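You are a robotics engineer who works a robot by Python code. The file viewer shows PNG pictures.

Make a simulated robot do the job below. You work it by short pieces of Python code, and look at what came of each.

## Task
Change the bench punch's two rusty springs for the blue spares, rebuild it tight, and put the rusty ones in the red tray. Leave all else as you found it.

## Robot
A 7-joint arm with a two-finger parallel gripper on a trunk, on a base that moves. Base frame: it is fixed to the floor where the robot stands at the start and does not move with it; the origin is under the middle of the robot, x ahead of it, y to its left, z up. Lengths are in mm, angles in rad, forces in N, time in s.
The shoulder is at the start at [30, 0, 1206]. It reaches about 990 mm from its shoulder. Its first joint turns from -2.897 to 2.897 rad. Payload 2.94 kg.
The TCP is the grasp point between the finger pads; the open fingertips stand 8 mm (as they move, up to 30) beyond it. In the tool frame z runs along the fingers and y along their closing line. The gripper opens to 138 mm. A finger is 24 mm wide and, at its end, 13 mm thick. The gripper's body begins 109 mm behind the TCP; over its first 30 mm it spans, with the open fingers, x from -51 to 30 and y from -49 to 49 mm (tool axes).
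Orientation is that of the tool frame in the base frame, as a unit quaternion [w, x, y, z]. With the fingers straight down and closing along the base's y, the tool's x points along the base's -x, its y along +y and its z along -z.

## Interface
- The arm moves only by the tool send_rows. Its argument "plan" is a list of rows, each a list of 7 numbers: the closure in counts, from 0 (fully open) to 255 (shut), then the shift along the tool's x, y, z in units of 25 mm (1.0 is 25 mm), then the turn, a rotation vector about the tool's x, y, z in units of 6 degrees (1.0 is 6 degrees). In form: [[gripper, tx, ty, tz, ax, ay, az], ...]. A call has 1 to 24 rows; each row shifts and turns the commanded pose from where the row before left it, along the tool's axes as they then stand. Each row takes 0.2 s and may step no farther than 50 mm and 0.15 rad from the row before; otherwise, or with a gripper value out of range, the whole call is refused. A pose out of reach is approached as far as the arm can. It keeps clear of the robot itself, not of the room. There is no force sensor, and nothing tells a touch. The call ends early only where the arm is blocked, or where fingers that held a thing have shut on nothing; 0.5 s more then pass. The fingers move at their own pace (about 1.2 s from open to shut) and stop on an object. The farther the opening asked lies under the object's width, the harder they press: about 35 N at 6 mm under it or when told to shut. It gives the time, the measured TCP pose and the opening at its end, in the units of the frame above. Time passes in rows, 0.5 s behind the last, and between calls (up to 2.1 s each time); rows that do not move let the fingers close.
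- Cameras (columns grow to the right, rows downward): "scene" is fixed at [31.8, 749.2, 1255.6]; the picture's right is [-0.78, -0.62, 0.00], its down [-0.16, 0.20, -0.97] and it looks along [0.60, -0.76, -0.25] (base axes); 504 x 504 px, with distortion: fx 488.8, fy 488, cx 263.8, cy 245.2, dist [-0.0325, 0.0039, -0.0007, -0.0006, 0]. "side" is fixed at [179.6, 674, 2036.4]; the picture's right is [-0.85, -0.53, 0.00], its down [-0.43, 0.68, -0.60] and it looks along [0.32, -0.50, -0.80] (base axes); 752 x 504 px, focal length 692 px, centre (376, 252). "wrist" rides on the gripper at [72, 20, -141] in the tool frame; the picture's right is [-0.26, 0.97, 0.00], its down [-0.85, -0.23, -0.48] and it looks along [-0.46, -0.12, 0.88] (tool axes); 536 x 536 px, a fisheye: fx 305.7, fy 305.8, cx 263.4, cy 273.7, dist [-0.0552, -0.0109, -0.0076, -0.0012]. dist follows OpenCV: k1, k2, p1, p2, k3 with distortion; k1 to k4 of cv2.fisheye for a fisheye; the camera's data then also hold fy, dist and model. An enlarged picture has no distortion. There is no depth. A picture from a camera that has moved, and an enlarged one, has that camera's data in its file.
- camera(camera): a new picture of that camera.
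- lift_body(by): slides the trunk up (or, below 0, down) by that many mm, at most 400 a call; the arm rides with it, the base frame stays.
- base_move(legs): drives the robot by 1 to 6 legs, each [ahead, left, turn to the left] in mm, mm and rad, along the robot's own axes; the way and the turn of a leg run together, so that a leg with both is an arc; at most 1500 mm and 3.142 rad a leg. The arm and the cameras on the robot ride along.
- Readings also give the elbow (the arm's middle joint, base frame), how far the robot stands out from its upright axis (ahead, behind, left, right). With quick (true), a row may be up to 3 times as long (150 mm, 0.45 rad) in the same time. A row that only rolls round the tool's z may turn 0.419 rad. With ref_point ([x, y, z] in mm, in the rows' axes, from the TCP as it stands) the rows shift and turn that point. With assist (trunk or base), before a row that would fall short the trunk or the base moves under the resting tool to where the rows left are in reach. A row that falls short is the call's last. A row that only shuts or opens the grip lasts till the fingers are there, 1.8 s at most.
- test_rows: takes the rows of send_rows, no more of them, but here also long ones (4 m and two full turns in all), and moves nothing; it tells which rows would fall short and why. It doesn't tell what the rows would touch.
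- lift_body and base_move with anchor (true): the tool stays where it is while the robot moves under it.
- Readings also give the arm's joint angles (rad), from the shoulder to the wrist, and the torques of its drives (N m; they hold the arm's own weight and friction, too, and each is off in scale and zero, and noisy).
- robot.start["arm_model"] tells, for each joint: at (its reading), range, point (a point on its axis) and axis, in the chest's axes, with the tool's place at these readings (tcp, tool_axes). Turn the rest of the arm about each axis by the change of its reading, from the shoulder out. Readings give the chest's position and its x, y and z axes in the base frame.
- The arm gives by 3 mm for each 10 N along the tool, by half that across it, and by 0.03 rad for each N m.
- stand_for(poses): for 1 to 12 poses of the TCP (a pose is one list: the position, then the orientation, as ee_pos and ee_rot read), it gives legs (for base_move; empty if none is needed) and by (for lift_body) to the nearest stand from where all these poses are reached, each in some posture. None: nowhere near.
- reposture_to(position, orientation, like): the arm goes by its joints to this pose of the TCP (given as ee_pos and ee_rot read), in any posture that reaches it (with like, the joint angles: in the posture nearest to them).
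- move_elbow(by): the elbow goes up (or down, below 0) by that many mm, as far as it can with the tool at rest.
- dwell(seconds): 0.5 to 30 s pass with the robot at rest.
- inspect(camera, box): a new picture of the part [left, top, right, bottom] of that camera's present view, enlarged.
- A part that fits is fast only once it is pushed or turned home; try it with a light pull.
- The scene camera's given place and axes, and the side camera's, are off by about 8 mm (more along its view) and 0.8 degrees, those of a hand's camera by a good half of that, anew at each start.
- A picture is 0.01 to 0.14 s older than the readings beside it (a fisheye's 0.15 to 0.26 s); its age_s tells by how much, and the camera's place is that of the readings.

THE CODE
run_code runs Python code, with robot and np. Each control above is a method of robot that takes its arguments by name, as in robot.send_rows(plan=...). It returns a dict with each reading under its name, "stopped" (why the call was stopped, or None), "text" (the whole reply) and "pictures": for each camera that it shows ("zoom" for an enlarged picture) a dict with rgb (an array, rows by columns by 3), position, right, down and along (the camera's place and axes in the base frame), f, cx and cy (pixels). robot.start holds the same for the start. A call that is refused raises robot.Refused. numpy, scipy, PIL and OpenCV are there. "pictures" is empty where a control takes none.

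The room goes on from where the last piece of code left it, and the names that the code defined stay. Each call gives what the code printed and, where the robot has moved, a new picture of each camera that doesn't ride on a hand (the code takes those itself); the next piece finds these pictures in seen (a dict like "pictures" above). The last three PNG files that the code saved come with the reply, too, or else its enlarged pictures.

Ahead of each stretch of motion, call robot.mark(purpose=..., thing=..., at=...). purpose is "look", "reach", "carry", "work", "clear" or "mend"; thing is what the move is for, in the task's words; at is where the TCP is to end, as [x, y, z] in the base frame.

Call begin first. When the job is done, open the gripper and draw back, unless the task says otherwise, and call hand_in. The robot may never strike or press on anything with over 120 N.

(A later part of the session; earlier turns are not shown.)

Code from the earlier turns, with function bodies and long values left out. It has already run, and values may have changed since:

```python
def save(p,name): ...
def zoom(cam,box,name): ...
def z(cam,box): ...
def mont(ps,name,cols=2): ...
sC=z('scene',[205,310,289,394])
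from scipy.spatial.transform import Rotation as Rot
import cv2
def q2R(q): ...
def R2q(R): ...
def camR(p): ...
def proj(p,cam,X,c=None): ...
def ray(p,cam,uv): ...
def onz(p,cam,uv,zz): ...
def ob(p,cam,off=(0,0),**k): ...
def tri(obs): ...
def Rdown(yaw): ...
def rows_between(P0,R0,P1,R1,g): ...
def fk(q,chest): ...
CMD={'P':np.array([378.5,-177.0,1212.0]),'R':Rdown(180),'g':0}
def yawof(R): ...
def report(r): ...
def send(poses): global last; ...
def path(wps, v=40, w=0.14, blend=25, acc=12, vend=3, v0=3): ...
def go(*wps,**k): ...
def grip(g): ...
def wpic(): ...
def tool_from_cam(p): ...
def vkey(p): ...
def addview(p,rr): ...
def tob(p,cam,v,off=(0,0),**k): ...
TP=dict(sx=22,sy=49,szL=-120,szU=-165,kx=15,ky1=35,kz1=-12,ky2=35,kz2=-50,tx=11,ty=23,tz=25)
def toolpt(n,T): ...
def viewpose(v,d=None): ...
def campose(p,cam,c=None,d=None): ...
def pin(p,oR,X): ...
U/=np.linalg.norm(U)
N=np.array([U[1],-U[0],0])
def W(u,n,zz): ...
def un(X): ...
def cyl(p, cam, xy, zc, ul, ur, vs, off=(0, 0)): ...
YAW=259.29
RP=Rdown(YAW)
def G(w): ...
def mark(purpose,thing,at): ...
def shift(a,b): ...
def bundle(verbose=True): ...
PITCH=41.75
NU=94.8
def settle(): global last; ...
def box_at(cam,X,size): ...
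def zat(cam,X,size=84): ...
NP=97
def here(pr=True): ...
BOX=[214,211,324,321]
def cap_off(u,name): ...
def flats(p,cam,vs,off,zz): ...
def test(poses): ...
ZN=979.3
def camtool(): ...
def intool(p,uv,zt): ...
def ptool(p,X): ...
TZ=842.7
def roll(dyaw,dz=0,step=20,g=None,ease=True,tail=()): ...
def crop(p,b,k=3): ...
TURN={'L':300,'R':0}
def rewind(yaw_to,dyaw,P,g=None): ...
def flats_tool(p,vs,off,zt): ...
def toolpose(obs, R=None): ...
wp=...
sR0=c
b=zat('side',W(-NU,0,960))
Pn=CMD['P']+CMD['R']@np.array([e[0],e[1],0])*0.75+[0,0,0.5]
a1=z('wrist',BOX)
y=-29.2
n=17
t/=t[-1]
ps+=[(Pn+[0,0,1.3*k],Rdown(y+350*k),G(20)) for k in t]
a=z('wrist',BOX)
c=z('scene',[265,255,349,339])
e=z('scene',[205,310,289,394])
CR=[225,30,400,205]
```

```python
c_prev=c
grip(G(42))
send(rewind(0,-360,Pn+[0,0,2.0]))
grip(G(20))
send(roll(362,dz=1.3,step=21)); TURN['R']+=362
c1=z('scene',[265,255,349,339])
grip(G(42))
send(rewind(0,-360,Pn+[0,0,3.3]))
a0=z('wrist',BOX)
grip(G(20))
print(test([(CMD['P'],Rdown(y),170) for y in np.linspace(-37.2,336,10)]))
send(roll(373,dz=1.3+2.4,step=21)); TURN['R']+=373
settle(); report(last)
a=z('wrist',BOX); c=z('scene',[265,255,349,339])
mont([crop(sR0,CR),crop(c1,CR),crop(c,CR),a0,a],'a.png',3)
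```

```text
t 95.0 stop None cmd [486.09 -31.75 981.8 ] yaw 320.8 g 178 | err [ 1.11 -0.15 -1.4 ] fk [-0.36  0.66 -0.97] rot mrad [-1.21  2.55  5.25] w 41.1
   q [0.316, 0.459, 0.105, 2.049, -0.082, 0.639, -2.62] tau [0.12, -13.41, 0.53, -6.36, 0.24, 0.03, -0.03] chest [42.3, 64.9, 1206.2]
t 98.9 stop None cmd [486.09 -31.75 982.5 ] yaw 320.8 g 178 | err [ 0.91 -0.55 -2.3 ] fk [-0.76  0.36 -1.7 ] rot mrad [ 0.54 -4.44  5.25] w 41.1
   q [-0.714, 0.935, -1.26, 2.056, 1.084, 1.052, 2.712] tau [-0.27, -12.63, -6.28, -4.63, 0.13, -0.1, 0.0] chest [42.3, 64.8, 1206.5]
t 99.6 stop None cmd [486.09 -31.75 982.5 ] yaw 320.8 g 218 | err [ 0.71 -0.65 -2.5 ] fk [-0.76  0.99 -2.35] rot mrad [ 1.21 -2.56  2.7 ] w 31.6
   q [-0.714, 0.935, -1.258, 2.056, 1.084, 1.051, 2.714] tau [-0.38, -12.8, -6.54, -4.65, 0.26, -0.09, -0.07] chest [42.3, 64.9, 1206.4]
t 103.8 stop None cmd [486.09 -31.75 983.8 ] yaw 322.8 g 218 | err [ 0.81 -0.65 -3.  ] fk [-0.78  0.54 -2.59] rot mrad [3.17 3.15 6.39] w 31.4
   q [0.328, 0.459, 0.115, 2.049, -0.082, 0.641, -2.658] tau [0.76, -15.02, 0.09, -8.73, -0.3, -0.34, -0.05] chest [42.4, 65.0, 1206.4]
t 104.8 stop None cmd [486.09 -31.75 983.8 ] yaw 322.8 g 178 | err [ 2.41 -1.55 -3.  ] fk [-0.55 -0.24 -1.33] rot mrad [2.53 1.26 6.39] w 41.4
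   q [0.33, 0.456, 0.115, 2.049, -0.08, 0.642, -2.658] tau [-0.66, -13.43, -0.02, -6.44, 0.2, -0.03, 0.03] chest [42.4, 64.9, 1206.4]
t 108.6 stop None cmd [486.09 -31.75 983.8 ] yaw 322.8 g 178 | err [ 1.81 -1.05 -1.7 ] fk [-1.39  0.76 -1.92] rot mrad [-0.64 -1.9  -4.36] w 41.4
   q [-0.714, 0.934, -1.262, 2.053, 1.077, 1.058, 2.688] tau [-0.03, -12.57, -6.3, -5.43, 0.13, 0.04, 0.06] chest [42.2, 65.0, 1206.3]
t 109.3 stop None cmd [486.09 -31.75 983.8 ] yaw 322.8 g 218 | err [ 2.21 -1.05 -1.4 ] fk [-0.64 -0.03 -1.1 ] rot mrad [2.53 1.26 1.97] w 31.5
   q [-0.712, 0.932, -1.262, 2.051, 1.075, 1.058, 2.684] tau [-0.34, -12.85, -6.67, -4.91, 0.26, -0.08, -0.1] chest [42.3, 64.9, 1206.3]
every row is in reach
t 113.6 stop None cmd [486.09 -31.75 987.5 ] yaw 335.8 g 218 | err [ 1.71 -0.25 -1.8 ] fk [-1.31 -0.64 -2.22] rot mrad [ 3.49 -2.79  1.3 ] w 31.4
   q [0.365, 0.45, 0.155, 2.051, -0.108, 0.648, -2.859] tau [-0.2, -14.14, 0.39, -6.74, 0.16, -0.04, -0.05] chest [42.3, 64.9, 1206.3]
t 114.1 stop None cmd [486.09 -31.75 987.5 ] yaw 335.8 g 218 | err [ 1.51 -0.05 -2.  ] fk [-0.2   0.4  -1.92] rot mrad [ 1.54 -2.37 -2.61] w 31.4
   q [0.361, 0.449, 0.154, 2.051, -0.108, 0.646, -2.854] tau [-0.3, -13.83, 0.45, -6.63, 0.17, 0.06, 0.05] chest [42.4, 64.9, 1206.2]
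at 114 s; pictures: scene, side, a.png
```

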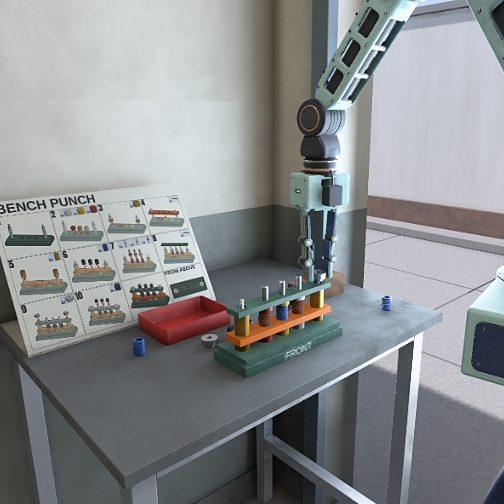

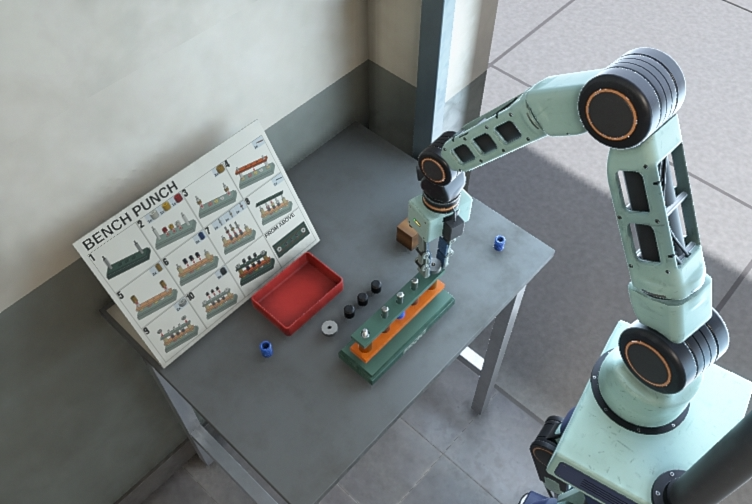

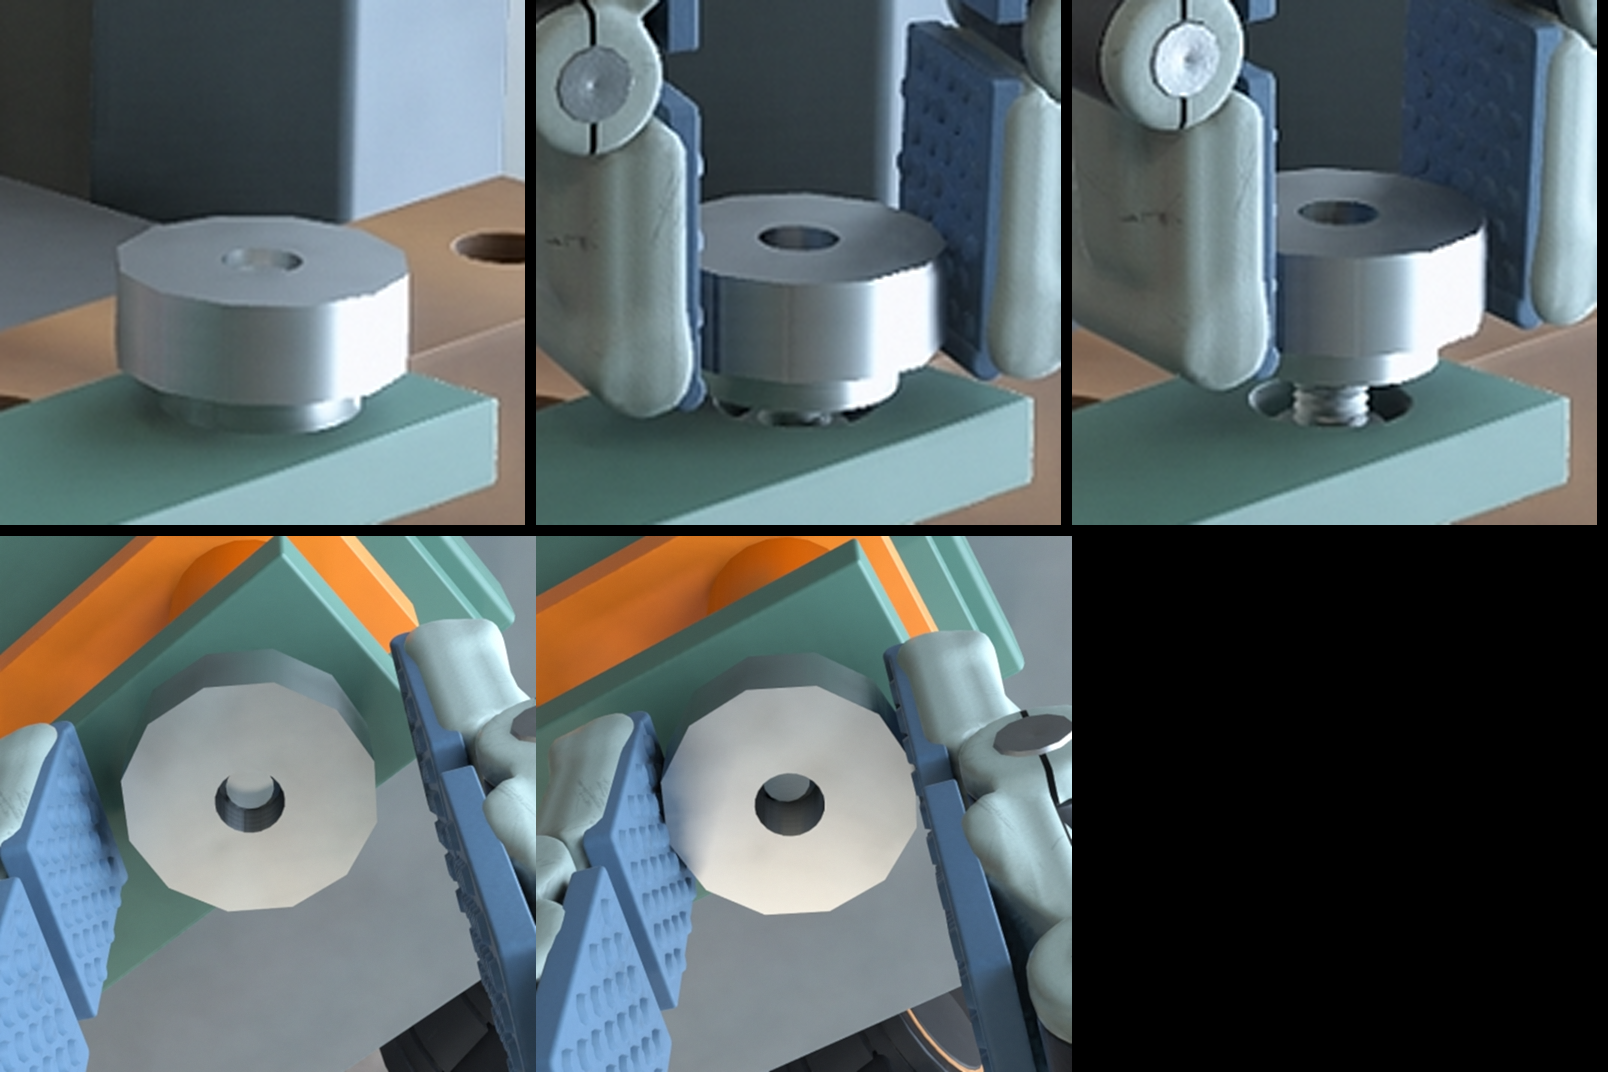

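```python
mark('carry','right thumb nut',W(-NU,NP,876.8))
P0=CMD['P'].copy()
go((P0+[0,0,12],None,None,5),(P0+[0,0,36],),(W(-NU,NP,1020),Rdown(295)),(W(-NU,NP,892),RP),(W(-NU,NP,876.8),None,None,6),blend=30,vend=2)
settle(); report(last); here()
a=z('wrist',BOX); b=zat('side',W(-NU,NP,855)); c=z('scene',[265,255,349,339]); e=z('scene',[205,265,289,349])
mont([a,b,c,e],'a.png')
print(proj(b,'side',W(-NU,NP,TZ+16))+[752,0])
```

```text
t 118.0 stop None cmd [582.44 -50.55 876.8 ] yaw 259.3 g 218 | err [ 1.66 -1.95 -2.2 ] fk [ 0.66  0.87 -0.59] rot mrad [ 0.    0.   -0.03] w 31.4
   q [0.15, 0.86, -0.096, 1.676, 0.127, 0.609, -1.702] tau [0.31, -18.1, -0.51, -6.98, 0.07, 0.01, -0.06] chest [42.4, 64.9, 1206.2]
t 118.5 stop None cmd [582.44 -50.55 876.8 ] yaw 259.3 g 218 | err [ 1.66 -2.05 -2.3 ] fk [-0.74  0.12 -1.63] rot mrad [0.   0.   2.79] w 31.4
   q [0.152, 0.862, -0.096, 1.676, 0.127, 0.611, -1.703] tau [-0.1, -18.78, -0.88, -6.46, 0.15, -0.04, 0.01] chest [42.4, 64.9, 1206.2]
   cam-derived TCP (u,n,z) [-95.25  99.45 875.3 ] minus cmd [-0.45  2.45 -1.5 ] rot mrad [-1.19  0.59  2.73]
[1134.68  247.38]
at 119 s; pictures: scene, side, a.png
```

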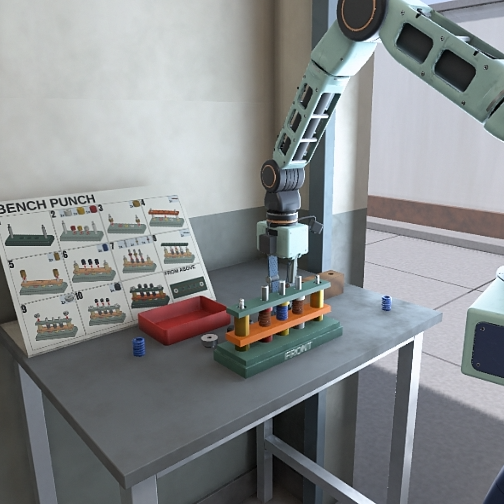

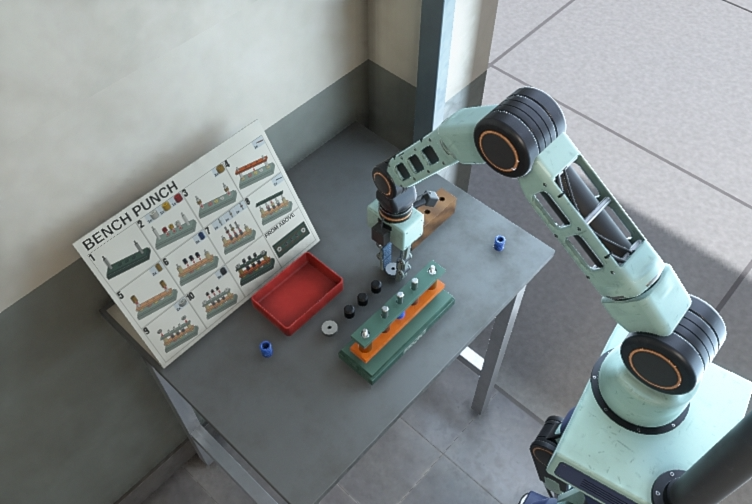

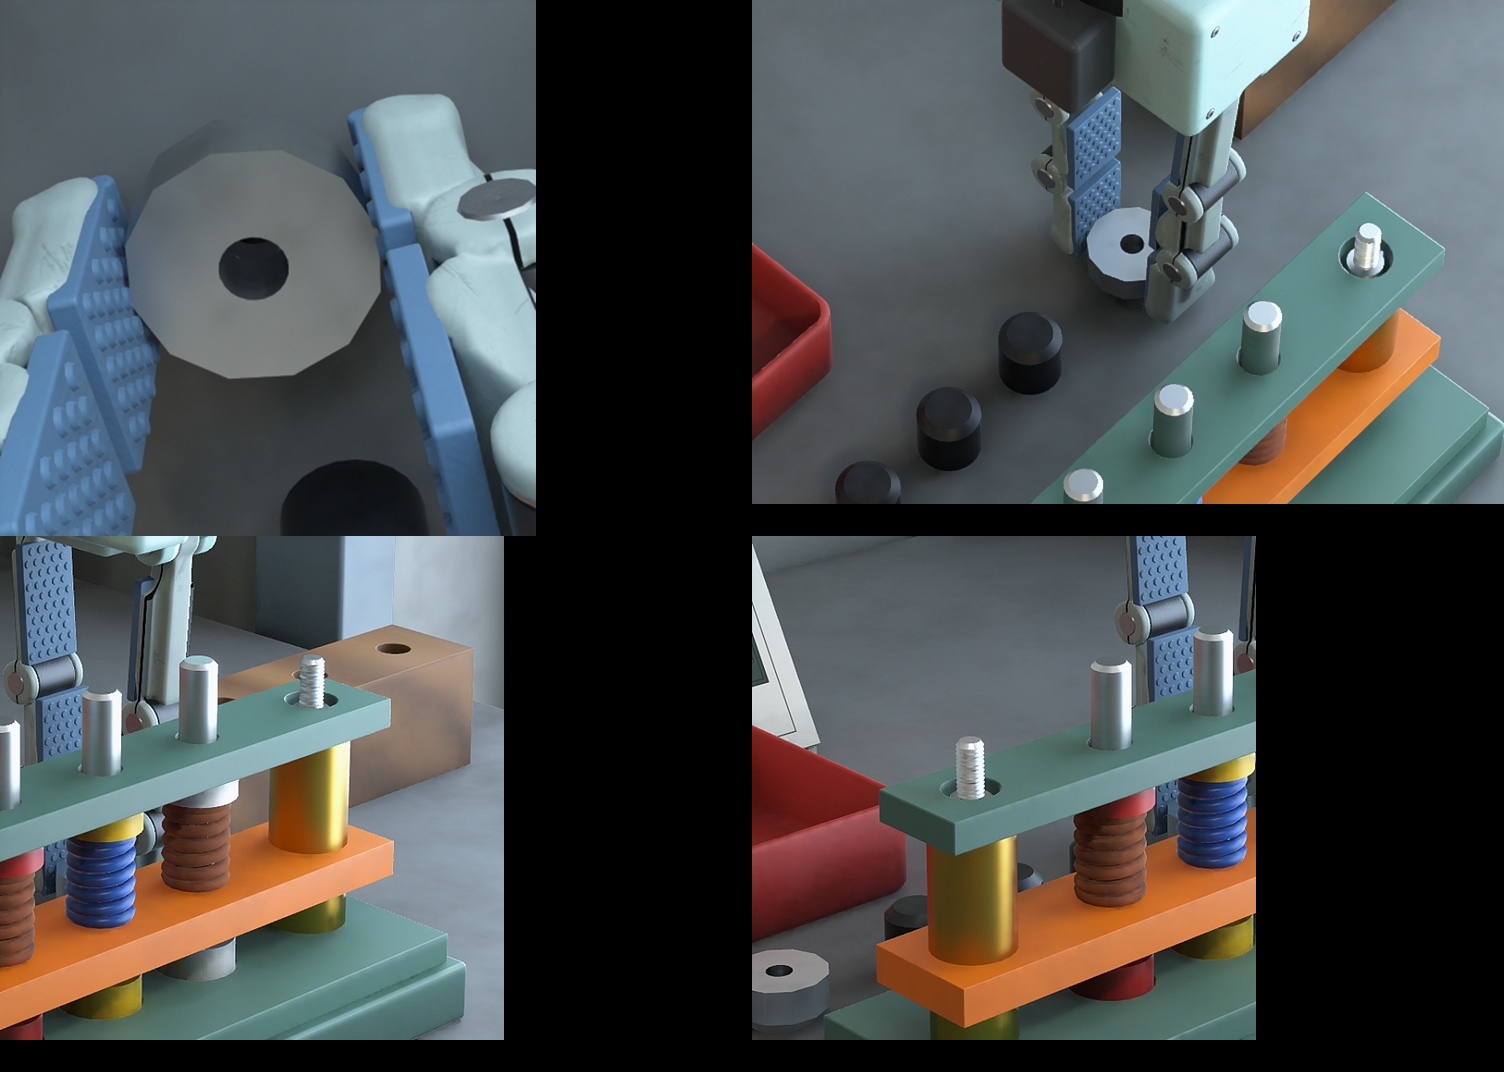

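```python
sPL=e; sPR=c
from scipy.ndimage import map_coordinates, gaussian_filter
def circ(c,r,a0=0,a1=360,n=72):
    t=np.radians(np.linspace(a0,a1,n,endpoint=False))
    return np.array(c,float)+r*np.c_[np.cos(t),np.sin(t),0*t],np.c_[-np.sin(t),np.cos(t),0*t]
def line(a,b,n=40):
    a=np.array(a,float);b=np.array(b,float); t=np.linspace(0,1,n)[:,None]
    return a+(b-a)*t,np.tile((b-a)/np.linalg.norm(b-a),(n,1))
def cat(*cs): return np.vstack([c[0] for c in cs]),np.vstack([c[1] for c in cs])
def pinN(p,oR,X):
    Y=(X-oR[0])@oR[1]; return np.c_[p['f']*Y[:,0]/Y[:,2]+p['cx'],p['f']*Y[:,1]/Y[:,2]+p['cy']]
def grads(p):
    if 'gx' not in p:
        I=np.log(p['rgb'].astype(float)+25)
        p['gx']=[gaussian_filter(I[...,k],1.2,order=(0,1)) for k in range(3)]; p['gy']=[gaussian_filter(I[...,k],1.2,order=(1,0)) for k in range(3)]
    return p['gx'],p['gy']
def score(p,oR,X,T):
    gx,gy=grads(p); uv=pinN(p,oR,X); t=pinN(p,oR,X+0.1*T)-uv; t/=np.linalg.norm(t,axis=1)[:,None]+1e-9
    co=[uv[:,1]-0.5,uv[:,0]-0.5]
    g=np.sqrt(sum((map_coordinates(gx[k],co,order=1)*-t[:,1]+map_coordinates(gy[k],co,order=1)*t[:,0])**2 for k in range(3)))
    return np.mean(np.sqrt(g))
def fit(items,axes=((1,0,0),(0,1,0)),rng=2.5):
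    # items: (picture, camera pose, curve); finds the shift of the curves along the given axes
    import itertools
    A=np.array(axes,float); best=np.zeros(len(A)); k=len(A)
    for r_,n in ((rng,21 if k<3 else 13),(rng/(8 if k<3 else 5),9 if k<3 else 7),(rng/30,5)):
        c=[best+np.array(d) for d in itertools.product(np.linspace(-r_,r_,n),repeat=k)]
        s=[sum(score(p,oR,C[0]+d@A,C[1]) for p,oR,C in items) for d in c]; best=c[int(np.argmax(s))]
    return best@A
def draw(p,oR,*Cs,k=2,img=None):
    im=cv2.resize(p['rgb'],None,fx=k,fy=k,interpolation=cv2.INTER_CUBIC) if img is None else img
    cols=[(255,0,0),(0,255,0),(255,255,0),(255,0,255)]
    for i,X in enumerate(Cs):
        for u,v in pinN(p,oR,np.atleast_2d(X))*k:
            if abs(u)<5000 and abs(v)<5000: cv2.circle(im,(int(u),int(v)),1,cols[i%4],-1)
    return im
mark('clear','right thumb nut',W(-NU,NP,900))
grip(G(44))
aNR=z('wrist',BOX)
OFF=np.array([0,0.8,-1.3])   # measured minus commanded, in (u,n,z)
def T(u,n,zz): return W(u-OFF[0],n-OFF[1],zz-OFF[2])
ZPL=967.0
mark('reach','top plate',W(0,0,ZPL))
go((W(-NU,NP,1020),None,G(46)),(T(0,0,1020),),(T(0,0,ZPL+12),None,None,15),blend=20)
settle(); Pm,Rm=here()
a=z('wrist',BOX); a2=z('wrist',[200,110,310,220]); c=zat('scene',W(0,0,955))
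mont([a,a2,c,aNR],'a.png')
```

```text
t 119.1 stop None cmd [582.44 -50.55 876.8 ] yaw 259.3 g 174 | err [ 1.76 -2.05 -2.2 ] fk [-0.74  0.12 -1.63] rot mrad [0.   0.   2.79] w 44.2
   q [0.152, 0.862, -0.096, 1.676, 0.127, 0.611, -1.703] tau [-0.02, -18.18, -0.78, -6.23, 0.13, 0.0, 0.04] chest [42.4, 64.9, 1206.2]
t 122.2 stop None cmd [503.97  60.78 980.3 ] yaw 259.3 g 170 | err [ 1.33 -0.68  0.5 ] fk [-0.19 -0.68  0.29] rot mrad [0.   0.   2.79] w 44.2
   q [-0.072, 0.473, -0.099, 2.026, 0.075, 0.646, -1.463] tau [-0.4, -14.02, -0.56, -6.42, 0.15, -0.07, -0.03] chest [42.3, 64.9, 1206.6]
   cam-derived TCP (u,n,z) [ -2.45   0.73 979.98] minus cmd [-2.45  1.53 -0.32] rot mrad [-2.82  0.81  1.63]
at 123 s; pictures: scene, side, a.png
```

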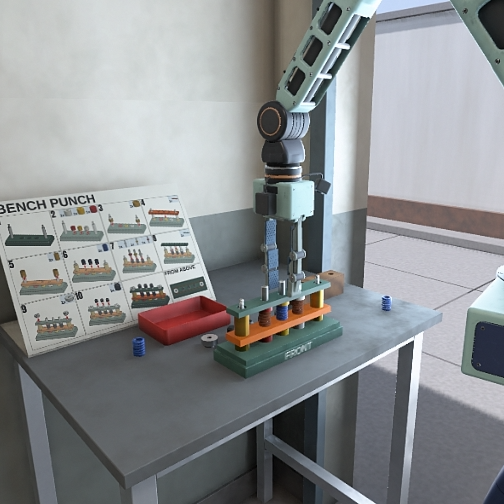

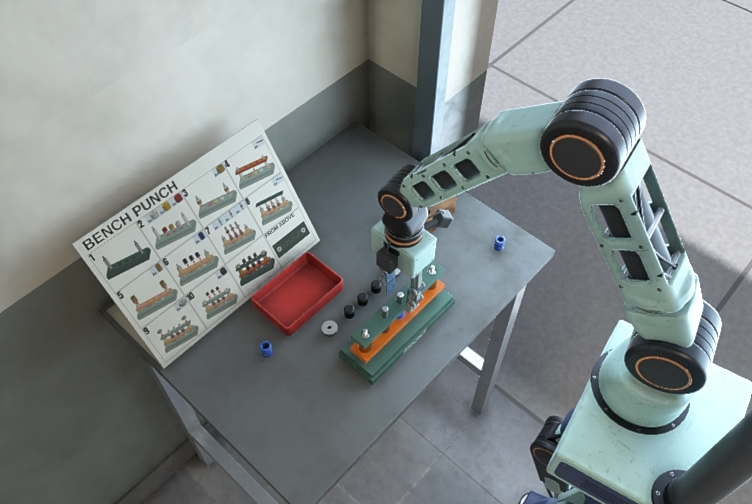

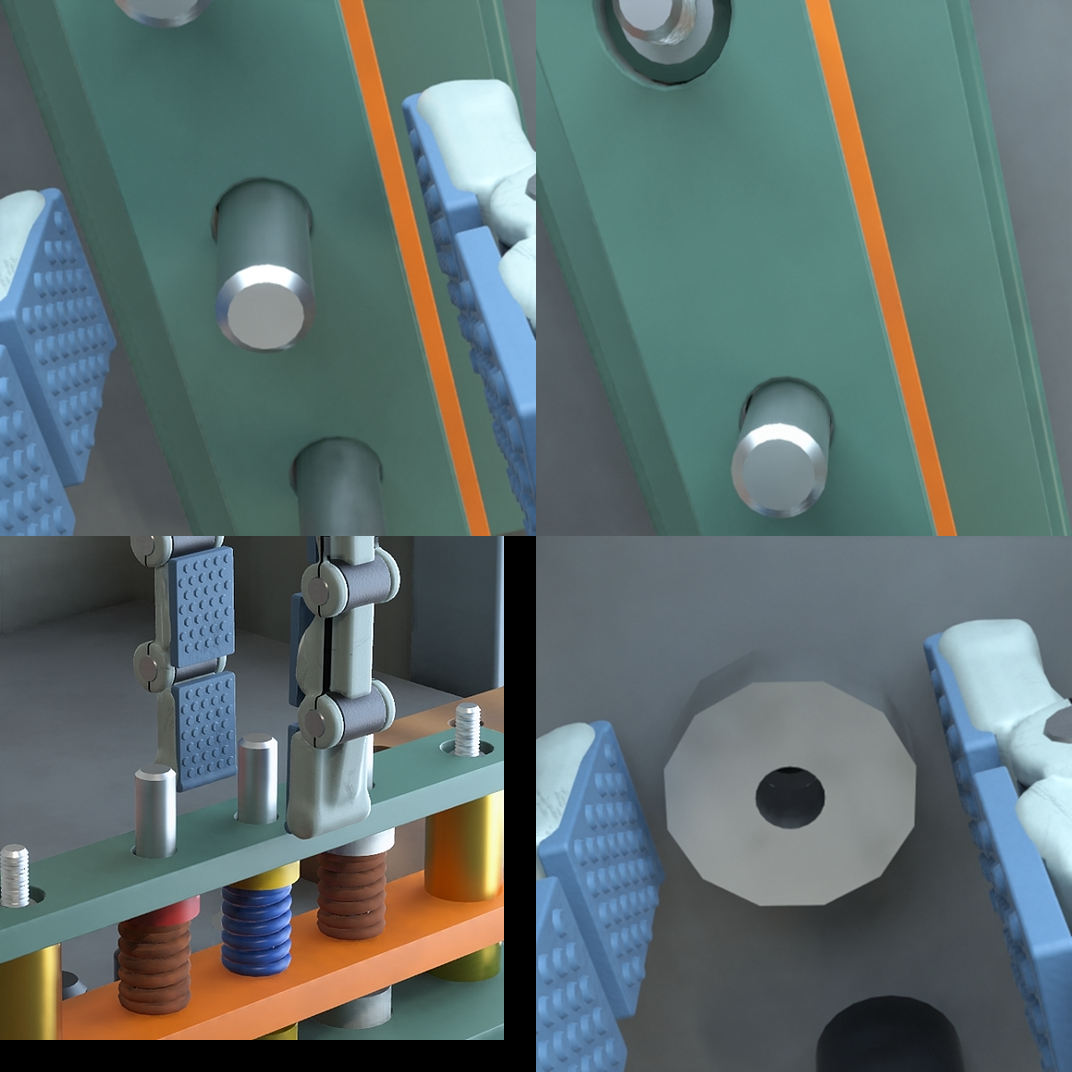

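```python
def screwcurve(P,R,r=2.3):
    t=np.linspace(0,2*np.pi,16,endpoint=False); X=[];Tn=[]
    for n in('scLm','scLp','scUm','scUp'):
        X.append(toolpt(n,TP)+r*np.c_[np.cos(t),0*t,np.sin(t)]); Tn.append(np.c_[-np.sin(t),0*t,np.cos(t)])
    return P+np.vstack(X)@R.T,np.vstack(Tn)@R.T
def locate(show=None):
    P,R=here(False); C=screwcurve(P,R); items=[]
    for cam in('scene','side'):
        p=zat(cam,P+R@np.array([0,48,-143])); items.append((p,campose(p,cam),C))
    d=fit(items,axes=np.eye(3),rng=3)
    print('   located TCP',un(P+d),'reading',un(P),'minus cmd',un(P+d)-un(CMD['P']),'rot(u,n,z) mrad',np.c_[U,N,[0,0,1]].T@Rot.from_matrix(R@RP.T).as_rotvec()*1e3)
    if show: mont([draw(p,oR,C[0]+d)[250:760,(p['rgb'].shape[1]-255):(p['rgb'].shape[1]+255)] for p,oR,_ in items],show)
    return P+d,R
def wristpose(P,R):
    o,Rc=camtool(); return P+R@o,R@Rc
Pm,Rm=locate('b.png')
oR=wristpose(Pm,Rm)
def hit(p,oR,uv,zz):
    d=oR[1]@np.array([(uv[0]-p['cx'])/p['f'],(uv[1]-p['cy'])/p['f'],1]); return oR[0]+d*(zz-oR[0][2])/d[2]
def tri2(obs):
    A=np.zeros((3,3));b=np.zeros(3)
    for p,oR,uv in obs:
        if isinstance(oR,str): oR=campose(p,oR)
        d=oR[1]@np.array([(uv[0]-p['cx'])/p['f'],(uv[1]-p['cy'])/p['f'],1]); d/=np.linalg.norm(d); M=np.eye(3)-np.outer(d,d); A+=M; b+=M@oR[0]
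    return np.linalg.solve(A,b)
X=tri2([(a,oR,(266,315.5)),(c,'scene',(258.5,737.5-536))]); print('mid shaft top',un(X),pin(a,oR,X),proj(c,'scene',X)+[0,536])
print('white shaft top',un(hit(a2,oR,(779-536,473),X[2])))
C1=circ(W(0,0,947),6.7); d=fit([(a,oR,circ(W(0,0,947),6.7,YAW-100,YAW+100))]); print('hole',un(W(0,0,947)+d))
E=cat(line(W(-100,-16.7,947),W(40,-16.7,947)),line(W(-100,16.7,947),W(40,16.7,947)),line(W(-100,-19.8,898.8),W(40,-19.8,898.8)),C1,circ(W(-PITCH,0,947),6.7),circ(W(-NU,0,947),9))
mont([draw(a,oR,E[0])[::1,:],draw(a2,oR,E[0])],'a.png')
```

```text
located TCP [ -2.63   1.42 979.78] reading [ -2.45   0.73 979.98] minus cmd [-2.63  2.22 -0.52] rot(u,n,z) mrad [ 0.27 -2.93  1.63]
mid shaft top [ -0.7    0.28 972.32] [266.82 314.27] [257.98 737.26]
white shaft top [-42.55   0.39 972.32]
hole [ -0.6    0.46 947.  ]
at 123 s; pictures: b.png
```

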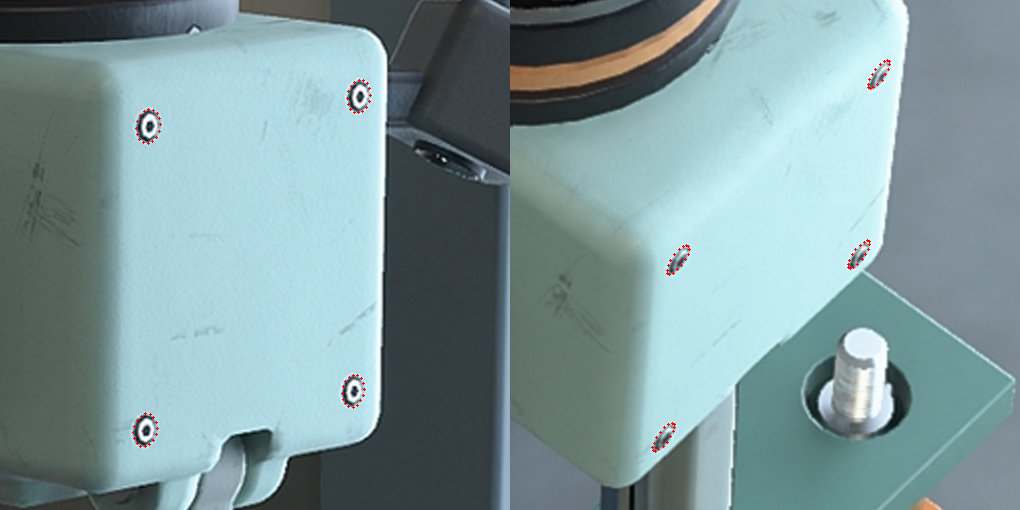

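```python
def D(u,n,zz): return u*U+n*N+np.array([0,0,zz])
P0=CMD['P'].copy()
go((P0+D(2.0,-0.96,-12.8),None,None,6))
settle(); Pm,Rm=locate(); oR=wristpose(Pm,Rm)
a=z('wrist',BOX); c=zat('scene',W(0,0,955))
d=fit([(a,oR,circ(W(0,0,947),6.7,YAW-100,YAW+100))]); print('hole',un(W(0,0,947)+d),'rel',un(W(0,0,947)+d)-un(Pm))
mont([draw(a,oR,E[0]+d),crop(c,[130,150,400,420],3)],'a.png')
```

```text
t 123.7 stop None cmd [503.39  62.92 967.5 ] yaw 259.3 g 170 | err [ 1.21 -0.82 -1.5 ] fk [-0.34  0.35 -0.66] rot mrad [0.   0.   2.79] w 44.2
   q [-0.075, 0.501, -0.094, 2.033, 0.079, 0.611, -1.457] tau [0.32, -14.15, -0.66, -6.04, 0.22, -0.05, -0.08] chest [42.3, 64.9, 1206.6]
   located TCP [  0.94   0.68 966.39] reading [  0.9   -0.07 966.59] minus cmd [-1.06  2.44 -1.11] rot(u,n,z) mrad [-0.15 -1.64  0.92]
hole [ -0.27   0.6  947.  ] rel [ -1.22  -0.08 -19.39]
at 124 s; pictures: scene, side
```

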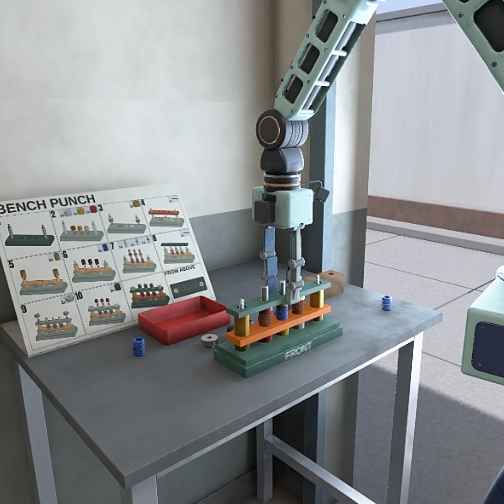

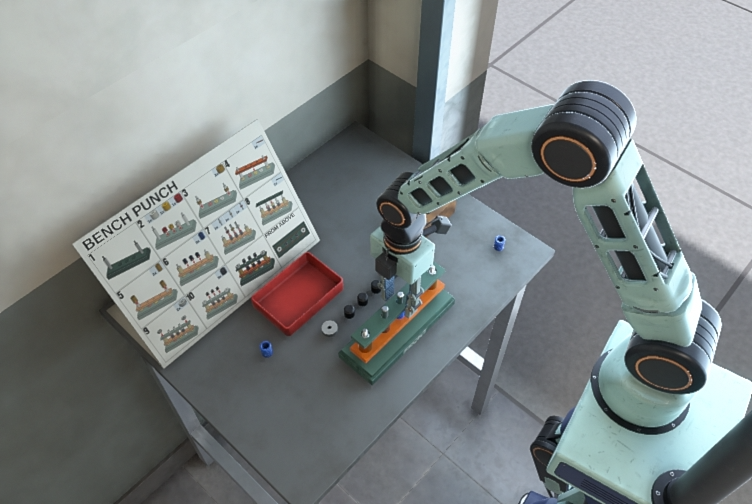

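```python
mark('carry','top plate',W(-248,45,873))
P0=CMD['P']+D(0,0,0.6)
send([(P0,RP,G(38)),(P0,RP,G(22))])
aP0=z('wrist',BOX)
go((P0+D(0,0,14),None,None,4))
c=z('scene',[205,245,355,395]); aP1=z('wrist',BOX)
mont([aP0,aP1,c],'a.png',3)
```

```text
t 125.3 stop None cmd [503.39  62.92 968.1 ] yaw 259.3 g 215 | err [ 2.31 -0.42 -0.2 ] fk [ 0.11  0.12 -0.17] rot mrad [0.   0.   2.79] w 33.9
   q [-0.075, 0.499, -0.094, 2.032, 0.077, 0.613, -1.456] tau [-0.37, -13.82, -0.46, -6.64, 0.19, 0.11, -0.02] chest [42.3, 64.9, 1206.6]
t 126.4 stop None cmd [503.39  62.92 982.1 ] yaw 259.3 g 215 | err [ 1.51 -1.32 -1.8 ] fk [-0.88 -0.51 -0.79] rot mrad [0.   0.   2.79] w 33.9
   q [-0.075, 0.469, -0.096, 2.03, 0.072, 0.646, -1.452] tau [-0.57, -14.56, -0.54, -7.73, 0.13, -0.01, -0.02] chest [42.3, 64.9, 1206.6]
at 126 s; pictures: scene, side, a.png
```

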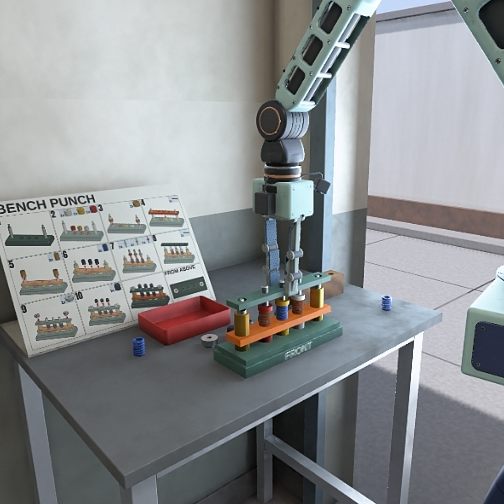

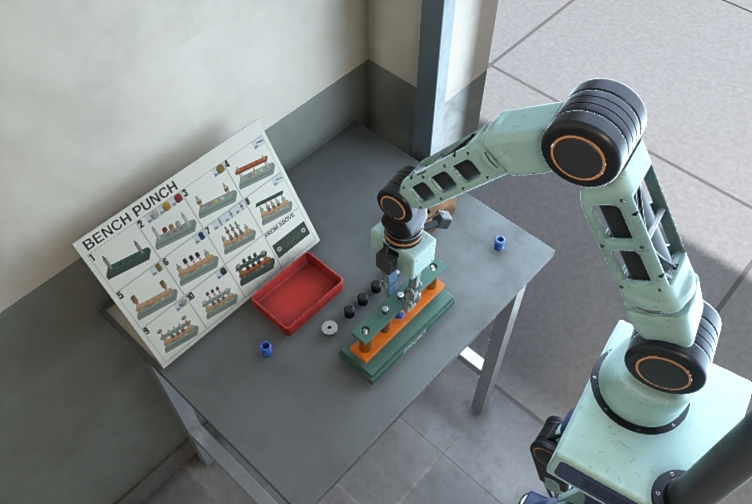

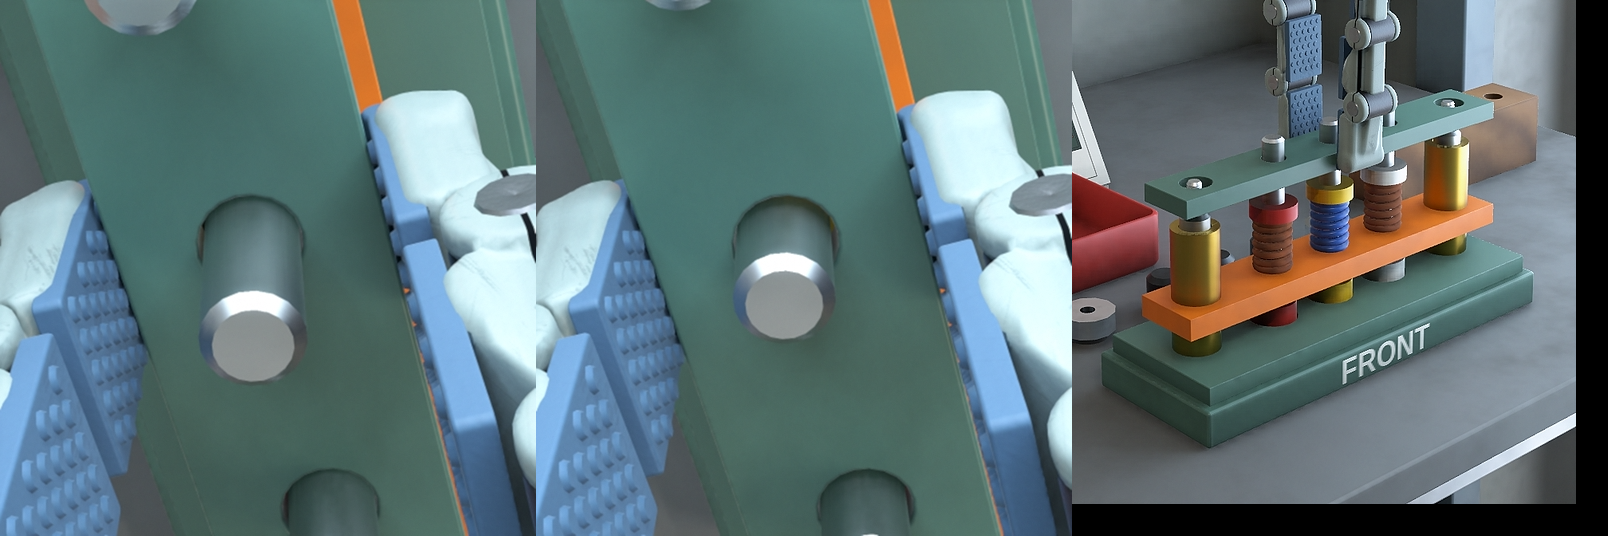

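```python
UPL,NPL=-246,43
go((P0+D(0,0,40),None,None,6),(P0+D(0,0,66),),(W(UPL,NPL,1034),),(W(UPL,NPL,886),),(W(UPL,NPL,873.7),None,None,5),blend=35,vend=2)
settle(); report(last); Pm,Rm=here()
a=z('wrist',BOX); b=zat('side',W(UPL,NPL,850),130); c=zat('scene',W(UPL,NPL,850),110)
mont([a,b,c],'a.png')
```

```text
t 130.7 stop None cmd [ 501.28 -189.08  873.7 ] yaw 259.3 g 215 | err [ 1.92 -1.12 -0.1 ] fk [-0.15 -1.23 -0.08] rot mrad [0.   0.   2.79] w 33.9
   q [0.436, 0.827, -0.131, 1.772, 0.183, 0.553, -2.066] tau [-0.57, -19.27, -0.76, -6.26, 0.17, -0.02, 0.02] chest [42.5, 64.8, 1206.7]
t 131.2 stop None cmd [ 501.28 -189.08  873.7 ] yaw 259.3 g 215 | err [ 2.02 -1.02  0.3 ] fk [ 0.11 -0.81 -0.08] rot mrad [0.   0.   2.79] w 33.9
   q [0.435, 0.827, -0.131, 1.772, 0.183, 0.553, -2.066] tau [-0.24, -18.85, -1.1, -6.35, 0.18, -0.03, 0.01] chest [42.5, 64.8, 1206.7]
   cam-derived TCP (u,n,z) [-247.93   45.78  872.68] minus cmd [-1.93  2.78 -1.02] rot mrad [-1.69  0.26  0.66]
at 131 s; pictures: scene, side, a.png
```

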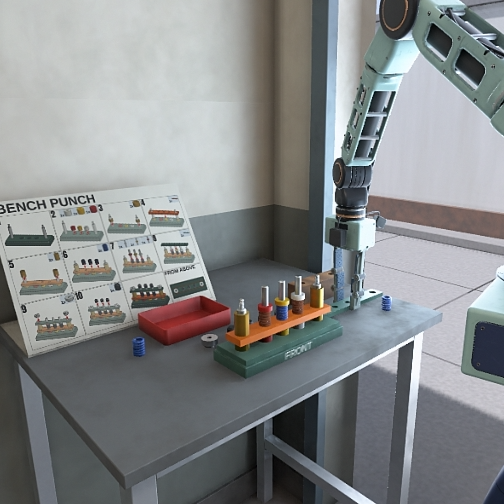

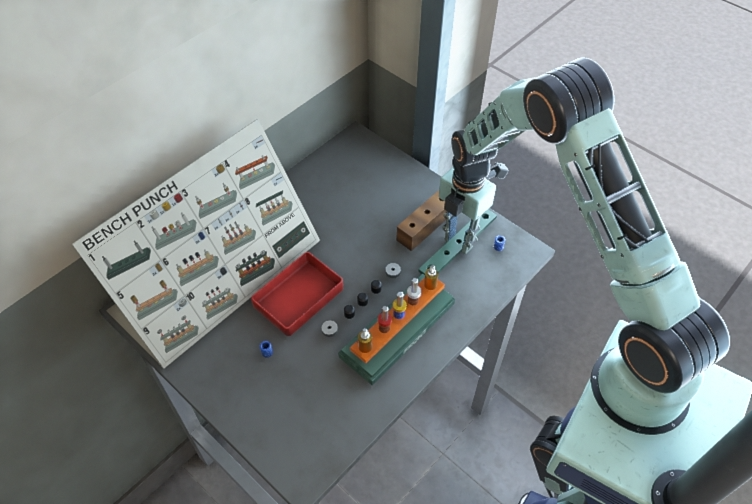

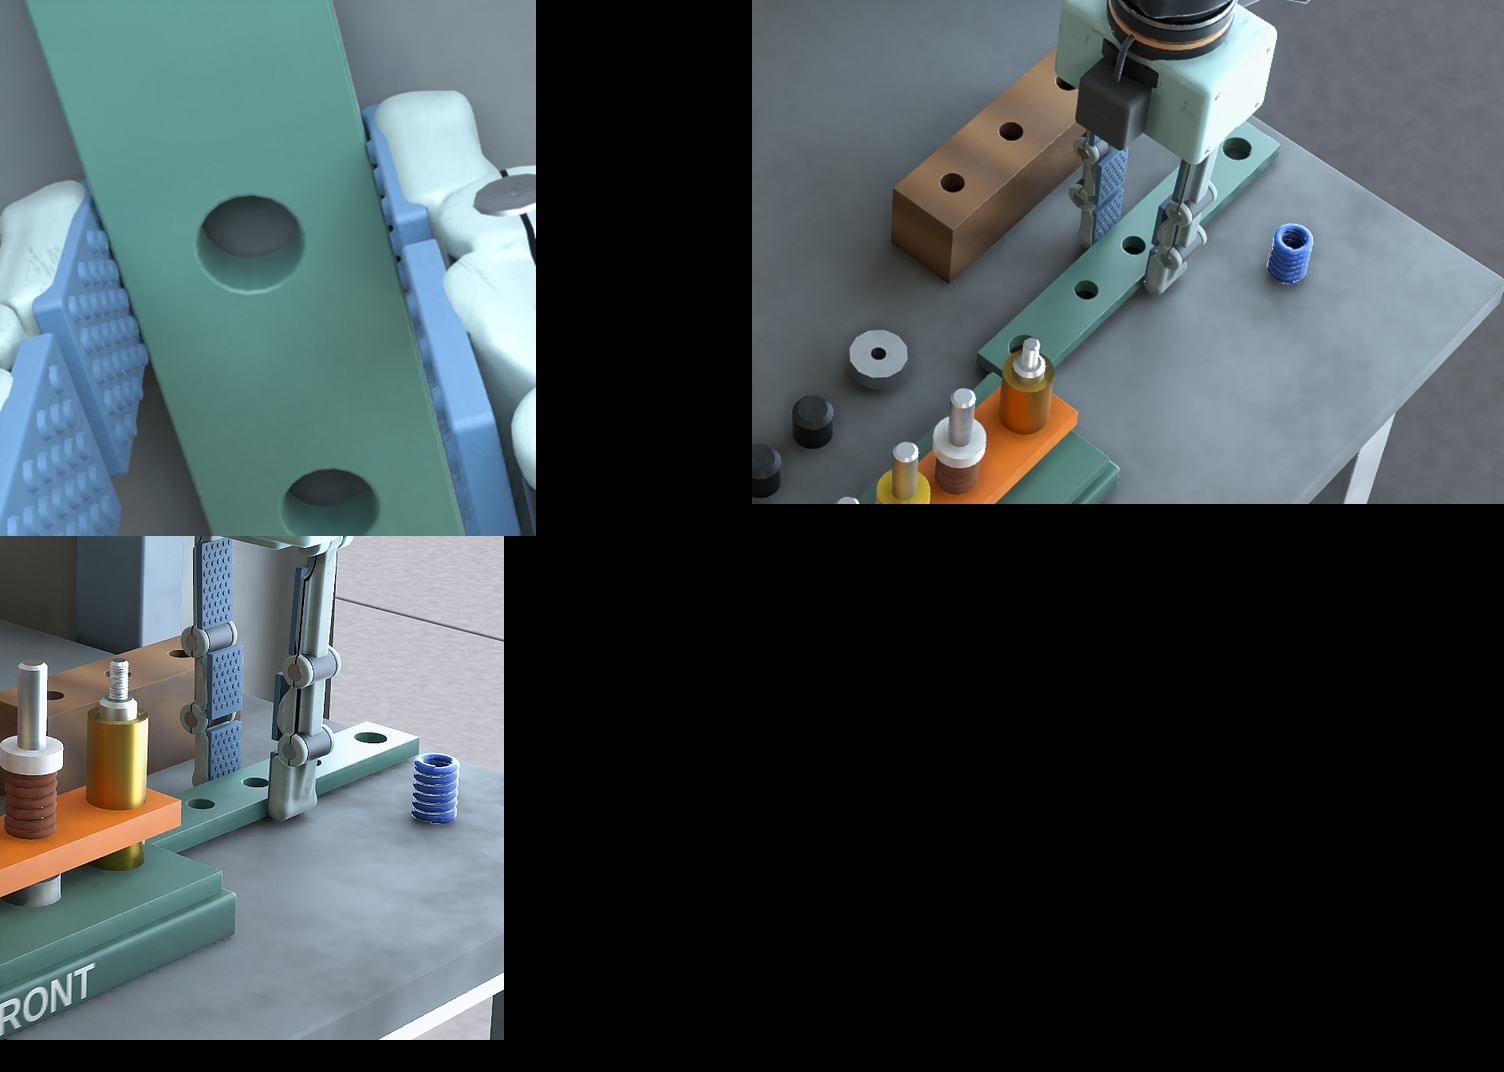

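```python
print(un(tri2([(b,'side',(1134-752,245)),(c,'scene',(255,782.5-536))])))
mark('clear','top plate',W(UPL,NPL,900))
grip(G(44))
aPL=z('wrist',BOX)
CMD['P']=CMD['P']+D(-1.3,2.0,-0.8)   # bookkeeping only: match the measured pose
PLATE_P=CMD['P'].copy()
ZP=968.0
sQL=z('scene',[205,265,289,349]); sQR=z('scene',[265,255,349,339]); sQ=z('scene',[245,262,329,346]); dQ=zat('side',W(0,0,940))
mark('reach','white punch',W(-PITCH,0,ZP))
go((CMD['P']+D(0,0,40),),(CMD['P']+D(0,0,150),None,G(26)),(W(-PITCH,0,1022),),(W(-PITCH,0,ZP+12),None,None,15),blend=20)
settle(); Pm,Rm=locate(); oR=wristpose(Pm,Rm)
a=z('wrist',BOX)
d=fit([(a,oR,circ(W(-PITCH,0,972.3),4.45))]); print('shaft',un(W(-PITCH,0,972.3)+d),'rel',un(W(-PITCH,0,972.3)+d)-un(Pm))
mont([draw(a,oR,circ(W(-PITCH,0,972.3)+d,4.45)[0],k=1),aPL,sQ,dQ],'a.png')
```

```text
[-248.46   44.54  853.71]
t 131.8 stop None cmd [ 501.28 -189.08  873.7 ] yaw 259.3 g 174 | err [ 2.22 -1.12  0.2 ] fk [-0.85 -0.85 -1.07] rot mrad [-0.26 -2.82  2.79] w 43.9
   q [0.436, 0.829, -0.131, 1.772, 0.183, 0.553, -2.066] tau [-0.25, -17.5, -1.21, -5.57, 0.14, 0.01, -0.01] chest [42.4, 64.9, 1206.7]
t 135.2 stop None cmd [496.99  19.61 980.  ] yaw 259.3 g 207 | err [ 1.31  1.99 -1.5 ] fk [-1.16  2.16 -1.32] rot mrad [0.   0.   2.79] w 25.6
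   q [-0.017, 0.468, -0.14, 2.047, 0.106, 0.634, -1.58] tau [-0.19, -14.84, -0.18, -6.58, 0.18, -0.07, -0.06] chest [42.5, 64.9, 1206.7]
   located TCP [-40.55   0.92 978.78] reading [-40.67   0.28 977.68] minus cmd [ 1.2   0.92 -1.22] rot(u,n,z) mrad [-0.62 -1.82  1.55]
shaft [-42.04   0.44 972.3 ] rel [-1.49 -0.48 -6.48]
at 136 s; pictures: scene, side, a.png
```

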